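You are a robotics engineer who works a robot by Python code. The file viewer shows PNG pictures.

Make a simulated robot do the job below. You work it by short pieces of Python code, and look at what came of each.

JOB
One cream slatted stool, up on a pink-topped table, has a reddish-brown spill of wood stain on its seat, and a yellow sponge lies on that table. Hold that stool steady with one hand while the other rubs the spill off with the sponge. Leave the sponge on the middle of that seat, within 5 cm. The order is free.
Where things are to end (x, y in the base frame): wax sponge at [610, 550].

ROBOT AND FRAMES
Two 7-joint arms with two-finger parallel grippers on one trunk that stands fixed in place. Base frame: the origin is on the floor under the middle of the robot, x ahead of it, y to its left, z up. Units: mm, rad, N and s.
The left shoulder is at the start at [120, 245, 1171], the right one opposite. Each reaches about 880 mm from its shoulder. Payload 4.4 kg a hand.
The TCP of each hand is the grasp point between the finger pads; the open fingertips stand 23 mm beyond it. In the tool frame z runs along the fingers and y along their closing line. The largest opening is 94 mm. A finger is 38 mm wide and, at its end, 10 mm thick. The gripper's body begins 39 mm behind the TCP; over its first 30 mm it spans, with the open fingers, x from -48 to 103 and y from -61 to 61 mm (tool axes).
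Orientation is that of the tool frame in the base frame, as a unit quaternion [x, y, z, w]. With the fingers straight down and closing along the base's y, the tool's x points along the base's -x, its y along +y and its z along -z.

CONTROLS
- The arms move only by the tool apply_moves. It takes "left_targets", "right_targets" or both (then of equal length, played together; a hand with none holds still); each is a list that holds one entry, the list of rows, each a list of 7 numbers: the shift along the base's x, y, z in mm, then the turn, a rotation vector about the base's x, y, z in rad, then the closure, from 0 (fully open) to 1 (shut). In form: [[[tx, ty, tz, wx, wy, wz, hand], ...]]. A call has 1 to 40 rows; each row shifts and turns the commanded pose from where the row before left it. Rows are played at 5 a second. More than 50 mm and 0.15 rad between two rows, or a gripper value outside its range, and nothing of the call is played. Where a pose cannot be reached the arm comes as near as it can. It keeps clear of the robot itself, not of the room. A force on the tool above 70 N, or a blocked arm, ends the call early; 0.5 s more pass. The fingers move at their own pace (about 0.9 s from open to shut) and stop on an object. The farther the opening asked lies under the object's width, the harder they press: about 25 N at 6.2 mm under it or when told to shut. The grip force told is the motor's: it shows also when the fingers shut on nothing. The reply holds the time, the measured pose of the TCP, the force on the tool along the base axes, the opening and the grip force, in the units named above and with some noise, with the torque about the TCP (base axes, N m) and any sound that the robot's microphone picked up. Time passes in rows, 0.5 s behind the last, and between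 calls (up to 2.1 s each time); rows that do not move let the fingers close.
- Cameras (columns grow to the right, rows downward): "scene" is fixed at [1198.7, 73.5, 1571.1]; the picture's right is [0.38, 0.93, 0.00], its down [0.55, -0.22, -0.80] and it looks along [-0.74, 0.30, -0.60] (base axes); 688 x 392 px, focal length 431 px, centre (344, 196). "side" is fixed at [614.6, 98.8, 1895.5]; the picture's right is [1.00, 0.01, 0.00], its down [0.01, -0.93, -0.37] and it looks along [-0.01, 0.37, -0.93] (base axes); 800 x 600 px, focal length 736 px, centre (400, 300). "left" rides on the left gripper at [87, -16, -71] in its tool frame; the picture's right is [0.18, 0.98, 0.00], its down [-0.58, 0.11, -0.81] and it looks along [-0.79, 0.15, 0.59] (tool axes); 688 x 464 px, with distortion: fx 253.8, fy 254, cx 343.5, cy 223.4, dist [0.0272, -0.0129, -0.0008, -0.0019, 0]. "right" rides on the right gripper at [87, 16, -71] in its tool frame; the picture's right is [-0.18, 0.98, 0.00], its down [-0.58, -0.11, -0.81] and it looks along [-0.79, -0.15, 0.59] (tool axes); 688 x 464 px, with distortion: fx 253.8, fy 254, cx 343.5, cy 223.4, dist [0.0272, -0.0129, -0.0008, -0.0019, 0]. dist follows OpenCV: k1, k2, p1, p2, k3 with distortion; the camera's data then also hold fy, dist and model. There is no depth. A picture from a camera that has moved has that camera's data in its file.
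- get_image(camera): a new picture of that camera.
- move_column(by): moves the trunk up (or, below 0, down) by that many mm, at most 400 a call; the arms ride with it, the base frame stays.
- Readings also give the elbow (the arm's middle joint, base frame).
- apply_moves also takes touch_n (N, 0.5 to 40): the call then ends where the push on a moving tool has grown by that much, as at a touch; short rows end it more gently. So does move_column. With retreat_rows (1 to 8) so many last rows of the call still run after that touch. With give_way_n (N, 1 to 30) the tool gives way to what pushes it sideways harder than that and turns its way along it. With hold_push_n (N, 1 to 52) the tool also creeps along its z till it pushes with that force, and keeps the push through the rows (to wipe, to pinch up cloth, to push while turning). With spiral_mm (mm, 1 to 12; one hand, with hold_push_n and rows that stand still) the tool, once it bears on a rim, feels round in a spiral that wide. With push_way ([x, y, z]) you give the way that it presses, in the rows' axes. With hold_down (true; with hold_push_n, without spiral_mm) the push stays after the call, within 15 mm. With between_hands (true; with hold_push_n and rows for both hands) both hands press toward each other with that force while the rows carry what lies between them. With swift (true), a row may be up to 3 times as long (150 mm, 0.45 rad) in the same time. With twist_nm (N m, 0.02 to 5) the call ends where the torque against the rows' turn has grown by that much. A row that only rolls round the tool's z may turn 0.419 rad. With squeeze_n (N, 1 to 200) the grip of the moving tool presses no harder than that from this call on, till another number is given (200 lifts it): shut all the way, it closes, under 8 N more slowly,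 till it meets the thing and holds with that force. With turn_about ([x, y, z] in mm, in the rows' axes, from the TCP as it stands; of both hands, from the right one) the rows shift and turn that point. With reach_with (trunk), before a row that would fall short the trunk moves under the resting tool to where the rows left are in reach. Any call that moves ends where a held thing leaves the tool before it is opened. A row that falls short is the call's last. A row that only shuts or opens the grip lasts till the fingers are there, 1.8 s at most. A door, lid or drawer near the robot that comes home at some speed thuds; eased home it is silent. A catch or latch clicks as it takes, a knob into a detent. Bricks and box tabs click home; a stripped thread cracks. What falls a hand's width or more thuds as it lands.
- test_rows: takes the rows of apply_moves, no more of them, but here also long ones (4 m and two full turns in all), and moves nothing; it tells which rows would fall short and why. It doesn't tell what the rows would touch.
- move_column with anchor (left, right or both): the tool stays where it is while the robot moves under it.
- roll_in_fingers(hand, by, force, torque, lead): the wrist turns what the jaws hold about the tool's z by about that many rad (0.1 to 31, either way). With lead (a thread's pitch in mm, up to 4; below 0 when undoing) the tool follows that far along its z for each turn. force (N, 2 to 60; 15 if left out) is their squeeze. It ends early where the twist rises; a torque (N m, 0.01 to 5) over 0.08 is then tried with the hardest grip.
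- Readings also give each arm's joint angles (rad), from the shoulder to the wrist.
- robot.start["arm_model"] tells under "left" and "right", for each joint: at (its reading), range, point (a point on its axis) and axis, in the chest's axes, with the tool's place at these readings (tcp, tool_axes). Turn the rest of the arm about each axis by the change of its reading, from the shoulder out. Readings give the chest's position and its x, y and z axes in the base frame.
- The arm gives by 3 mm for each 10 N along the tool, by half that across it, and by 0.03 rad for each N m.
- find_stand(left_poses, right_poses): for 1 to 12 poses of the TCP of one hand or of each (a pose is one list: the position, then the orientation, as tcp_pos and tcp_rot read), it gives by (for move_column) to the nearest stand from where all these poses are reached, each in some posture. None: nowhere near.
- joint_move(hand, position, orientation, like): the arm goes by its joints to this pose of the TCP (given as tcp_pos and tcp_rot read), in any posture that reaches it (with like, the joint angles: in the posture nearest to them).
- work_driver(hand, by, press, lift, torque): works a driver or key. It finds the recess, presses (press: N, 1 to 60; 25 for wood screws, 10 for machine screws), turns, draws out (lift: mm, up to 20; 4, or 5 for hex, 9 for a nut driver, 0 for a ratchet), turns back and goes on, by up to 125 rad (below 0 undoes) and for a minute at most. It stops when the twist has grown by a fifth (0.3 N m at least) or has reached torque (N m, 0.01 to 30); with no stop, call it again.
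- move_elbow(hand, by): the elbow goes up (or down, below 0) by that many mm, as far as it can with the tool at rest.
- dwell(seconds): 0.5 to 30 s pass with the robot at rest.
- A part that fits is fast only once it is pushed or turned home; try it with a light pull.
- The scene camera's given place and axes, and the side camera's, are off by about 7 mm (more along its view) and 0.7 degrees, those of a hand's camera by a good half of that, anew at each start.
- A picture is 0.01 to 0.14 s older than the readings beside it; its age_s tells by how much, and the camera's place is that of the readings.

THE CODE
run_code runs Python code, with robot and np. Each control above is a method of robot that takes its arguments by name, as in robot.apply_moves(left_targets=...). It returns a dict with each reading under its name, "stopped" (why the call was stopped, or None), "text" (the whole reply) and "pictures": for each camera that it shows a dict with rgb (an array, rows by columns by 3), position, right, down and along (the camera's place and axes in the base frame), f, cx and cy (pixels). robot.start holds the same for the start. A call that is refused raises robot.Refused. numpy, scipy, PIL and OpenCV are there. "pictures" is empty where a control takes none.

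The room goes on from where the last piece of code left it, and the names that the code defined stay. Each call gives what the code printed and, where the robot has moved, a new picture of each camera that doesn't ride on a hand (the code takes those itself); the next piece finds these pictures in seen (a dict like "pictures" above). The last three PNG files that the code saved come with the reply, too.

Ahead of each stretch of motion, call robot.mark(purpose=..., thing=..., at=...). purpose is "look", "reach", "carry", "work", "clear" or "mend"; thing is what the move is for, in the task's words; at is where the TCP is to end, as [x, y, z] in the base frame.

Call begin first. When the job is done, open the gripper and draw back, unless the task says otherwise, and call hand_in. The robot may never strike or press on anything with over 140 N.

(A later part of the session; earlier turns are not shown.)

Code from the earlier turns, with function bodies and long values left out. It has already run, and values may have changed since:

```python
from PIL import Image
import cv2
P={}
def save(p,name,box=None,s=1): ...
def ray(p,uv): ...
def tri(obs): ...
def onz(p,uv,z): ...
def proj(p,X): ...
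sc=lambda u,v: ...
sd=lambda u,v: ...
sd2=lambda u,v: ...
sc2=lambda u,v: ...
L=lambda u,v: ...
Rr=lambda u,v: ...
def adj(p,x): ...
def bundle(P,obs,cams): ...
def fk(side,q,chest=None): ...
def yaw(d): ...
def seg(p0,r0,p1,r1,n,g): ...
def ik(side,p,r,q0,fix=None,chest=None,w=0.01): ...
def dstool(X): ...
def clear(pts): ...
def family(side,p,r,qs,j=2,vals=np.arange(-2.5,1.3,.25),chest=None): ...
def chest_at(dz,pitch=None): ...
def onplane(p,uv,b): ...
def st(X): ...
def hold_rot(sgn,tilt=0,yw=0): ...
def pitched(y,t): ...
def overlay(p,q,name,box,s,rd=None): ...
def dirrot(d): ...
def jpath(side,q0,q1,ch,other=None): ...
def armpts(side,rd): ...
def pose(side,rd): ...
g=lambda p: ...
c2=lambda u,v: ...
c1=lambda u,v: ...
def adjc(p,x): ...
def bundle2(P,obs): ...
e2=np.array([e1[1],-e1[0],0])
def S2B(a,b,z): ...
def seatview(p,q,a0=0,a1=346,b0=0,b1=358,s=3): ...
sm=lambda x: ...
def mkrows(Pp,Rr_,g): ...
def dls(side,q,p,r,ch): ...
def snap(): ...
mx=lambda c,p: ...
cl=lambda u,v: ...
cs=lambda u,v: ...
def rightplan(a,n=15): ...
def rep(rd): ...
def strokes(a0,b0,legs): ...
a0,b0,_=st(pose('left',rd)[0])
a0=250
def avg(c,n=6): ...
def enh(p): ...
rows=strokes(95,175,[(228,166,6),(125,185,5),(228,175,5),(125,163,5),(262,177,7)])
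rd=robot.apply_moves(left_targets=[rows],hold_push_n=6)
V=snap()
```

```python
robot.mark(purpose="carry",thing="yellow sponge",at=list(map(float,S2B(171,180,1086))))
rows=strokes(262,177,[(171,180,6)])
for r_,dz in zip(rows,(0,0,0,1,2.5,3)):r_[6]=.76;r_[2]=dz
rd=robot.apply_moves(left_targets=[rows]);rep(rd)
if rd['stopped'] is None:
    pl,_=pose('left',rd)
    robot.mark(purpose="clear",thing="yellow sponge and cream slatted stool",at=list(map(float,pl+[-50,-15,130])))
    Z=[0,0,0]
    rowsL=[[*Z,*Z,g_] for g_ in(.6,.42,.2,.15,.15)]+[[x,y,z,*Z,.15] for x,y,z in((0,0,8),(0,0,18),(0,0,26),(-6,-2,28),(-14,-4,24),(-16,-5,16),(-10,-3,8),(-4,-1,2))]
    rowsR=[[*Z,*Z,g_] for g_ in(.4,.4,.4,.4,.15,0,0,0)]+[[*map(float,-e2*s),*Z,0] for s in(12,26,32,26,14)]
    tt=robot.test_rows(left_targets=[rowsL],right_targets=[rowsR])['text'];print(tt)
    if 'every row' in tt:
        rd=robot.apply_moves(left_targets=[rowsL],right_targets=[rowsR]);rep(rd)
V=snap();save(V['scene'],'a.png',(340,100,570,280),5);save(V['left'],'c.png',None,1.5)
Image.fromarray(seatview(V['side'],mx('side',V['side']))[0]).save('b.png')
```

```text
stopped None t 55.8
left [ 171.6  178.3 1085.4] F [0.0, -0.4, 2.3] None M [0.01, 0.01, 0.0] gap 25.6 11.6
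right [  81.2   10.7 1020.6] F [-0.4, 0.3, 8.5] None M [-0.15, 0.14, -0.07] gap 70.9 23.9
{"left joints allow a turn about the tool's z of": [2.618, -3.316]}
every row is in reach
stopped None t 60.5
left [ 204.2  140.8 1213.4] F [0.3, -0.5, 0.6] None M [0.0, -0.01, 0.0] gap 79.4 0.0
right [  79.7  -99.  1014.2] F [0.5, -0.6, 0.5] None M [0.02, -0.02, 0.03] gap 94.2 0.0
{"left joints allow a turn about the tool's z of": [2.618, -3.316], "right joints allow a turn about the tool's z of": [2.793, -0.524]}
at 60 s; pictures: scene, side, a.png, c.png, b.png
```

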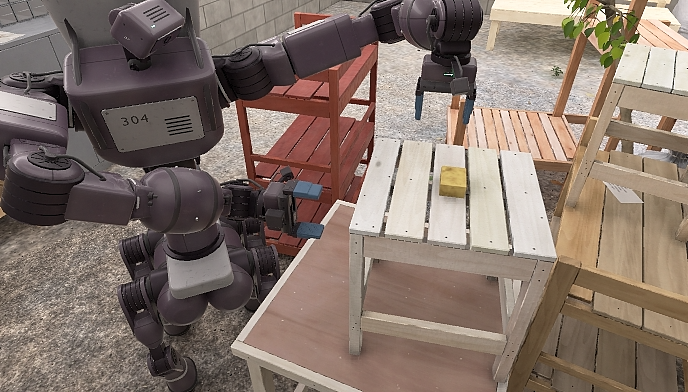

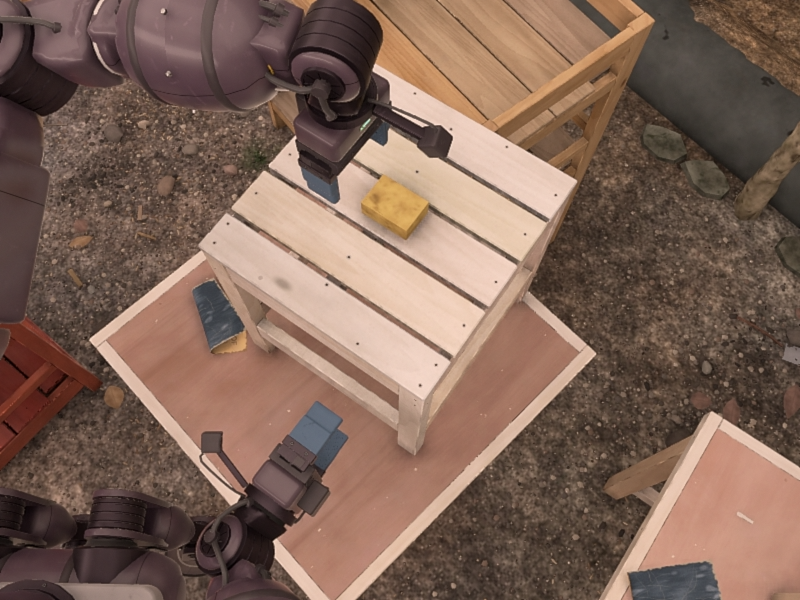

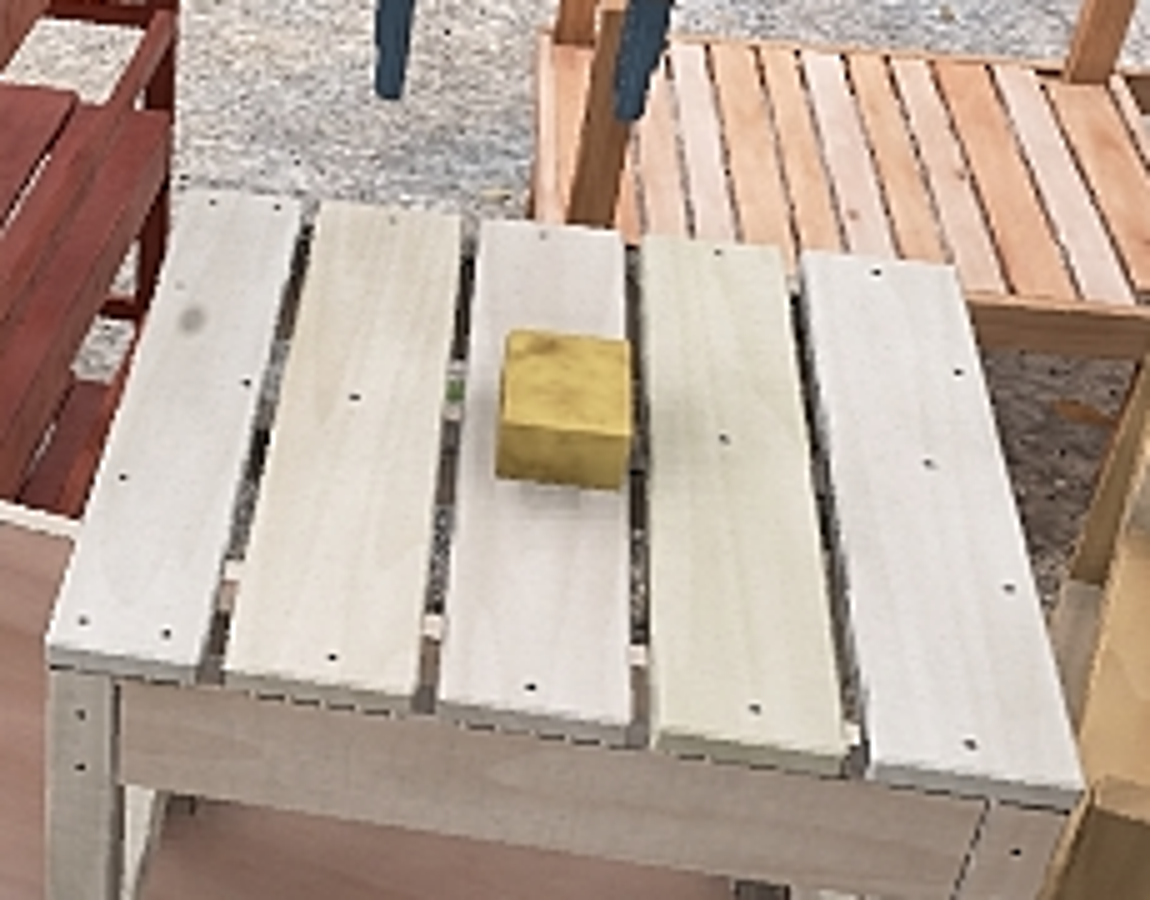

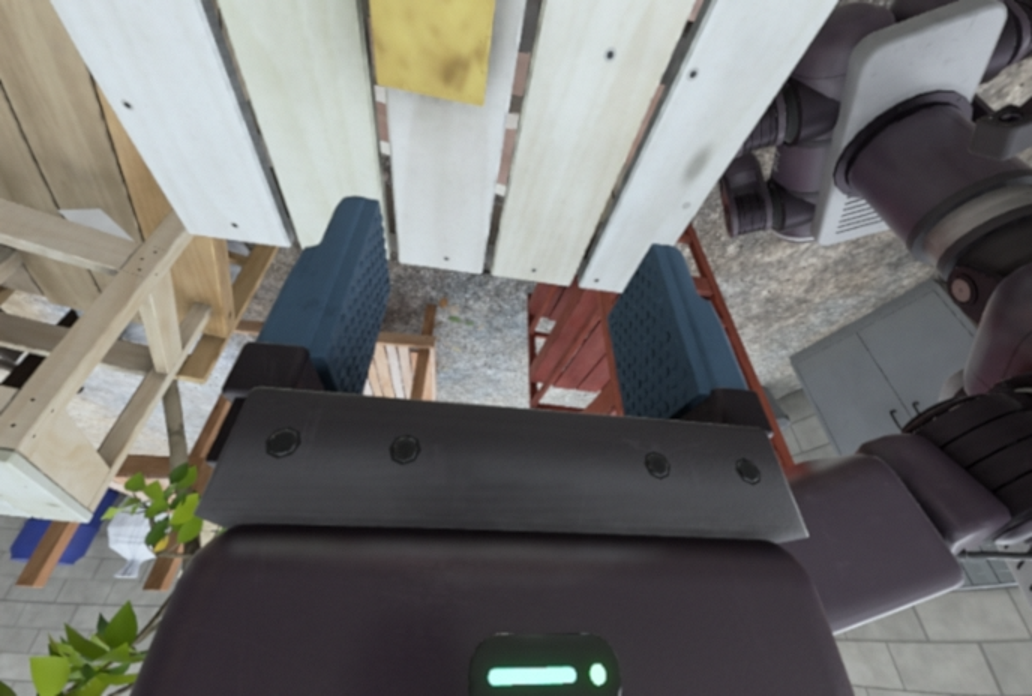

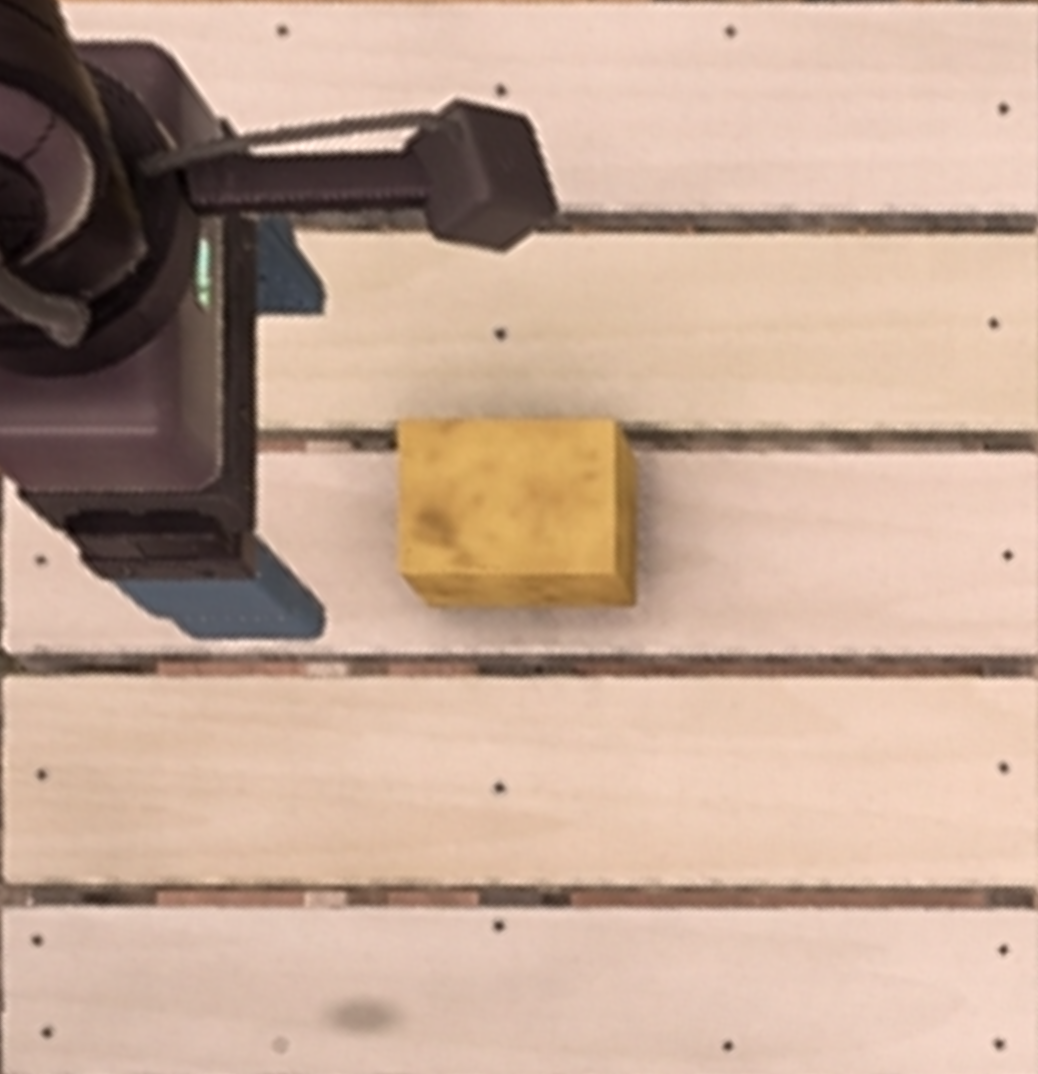

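Request:
hand_in()

```text
Handed in.
```

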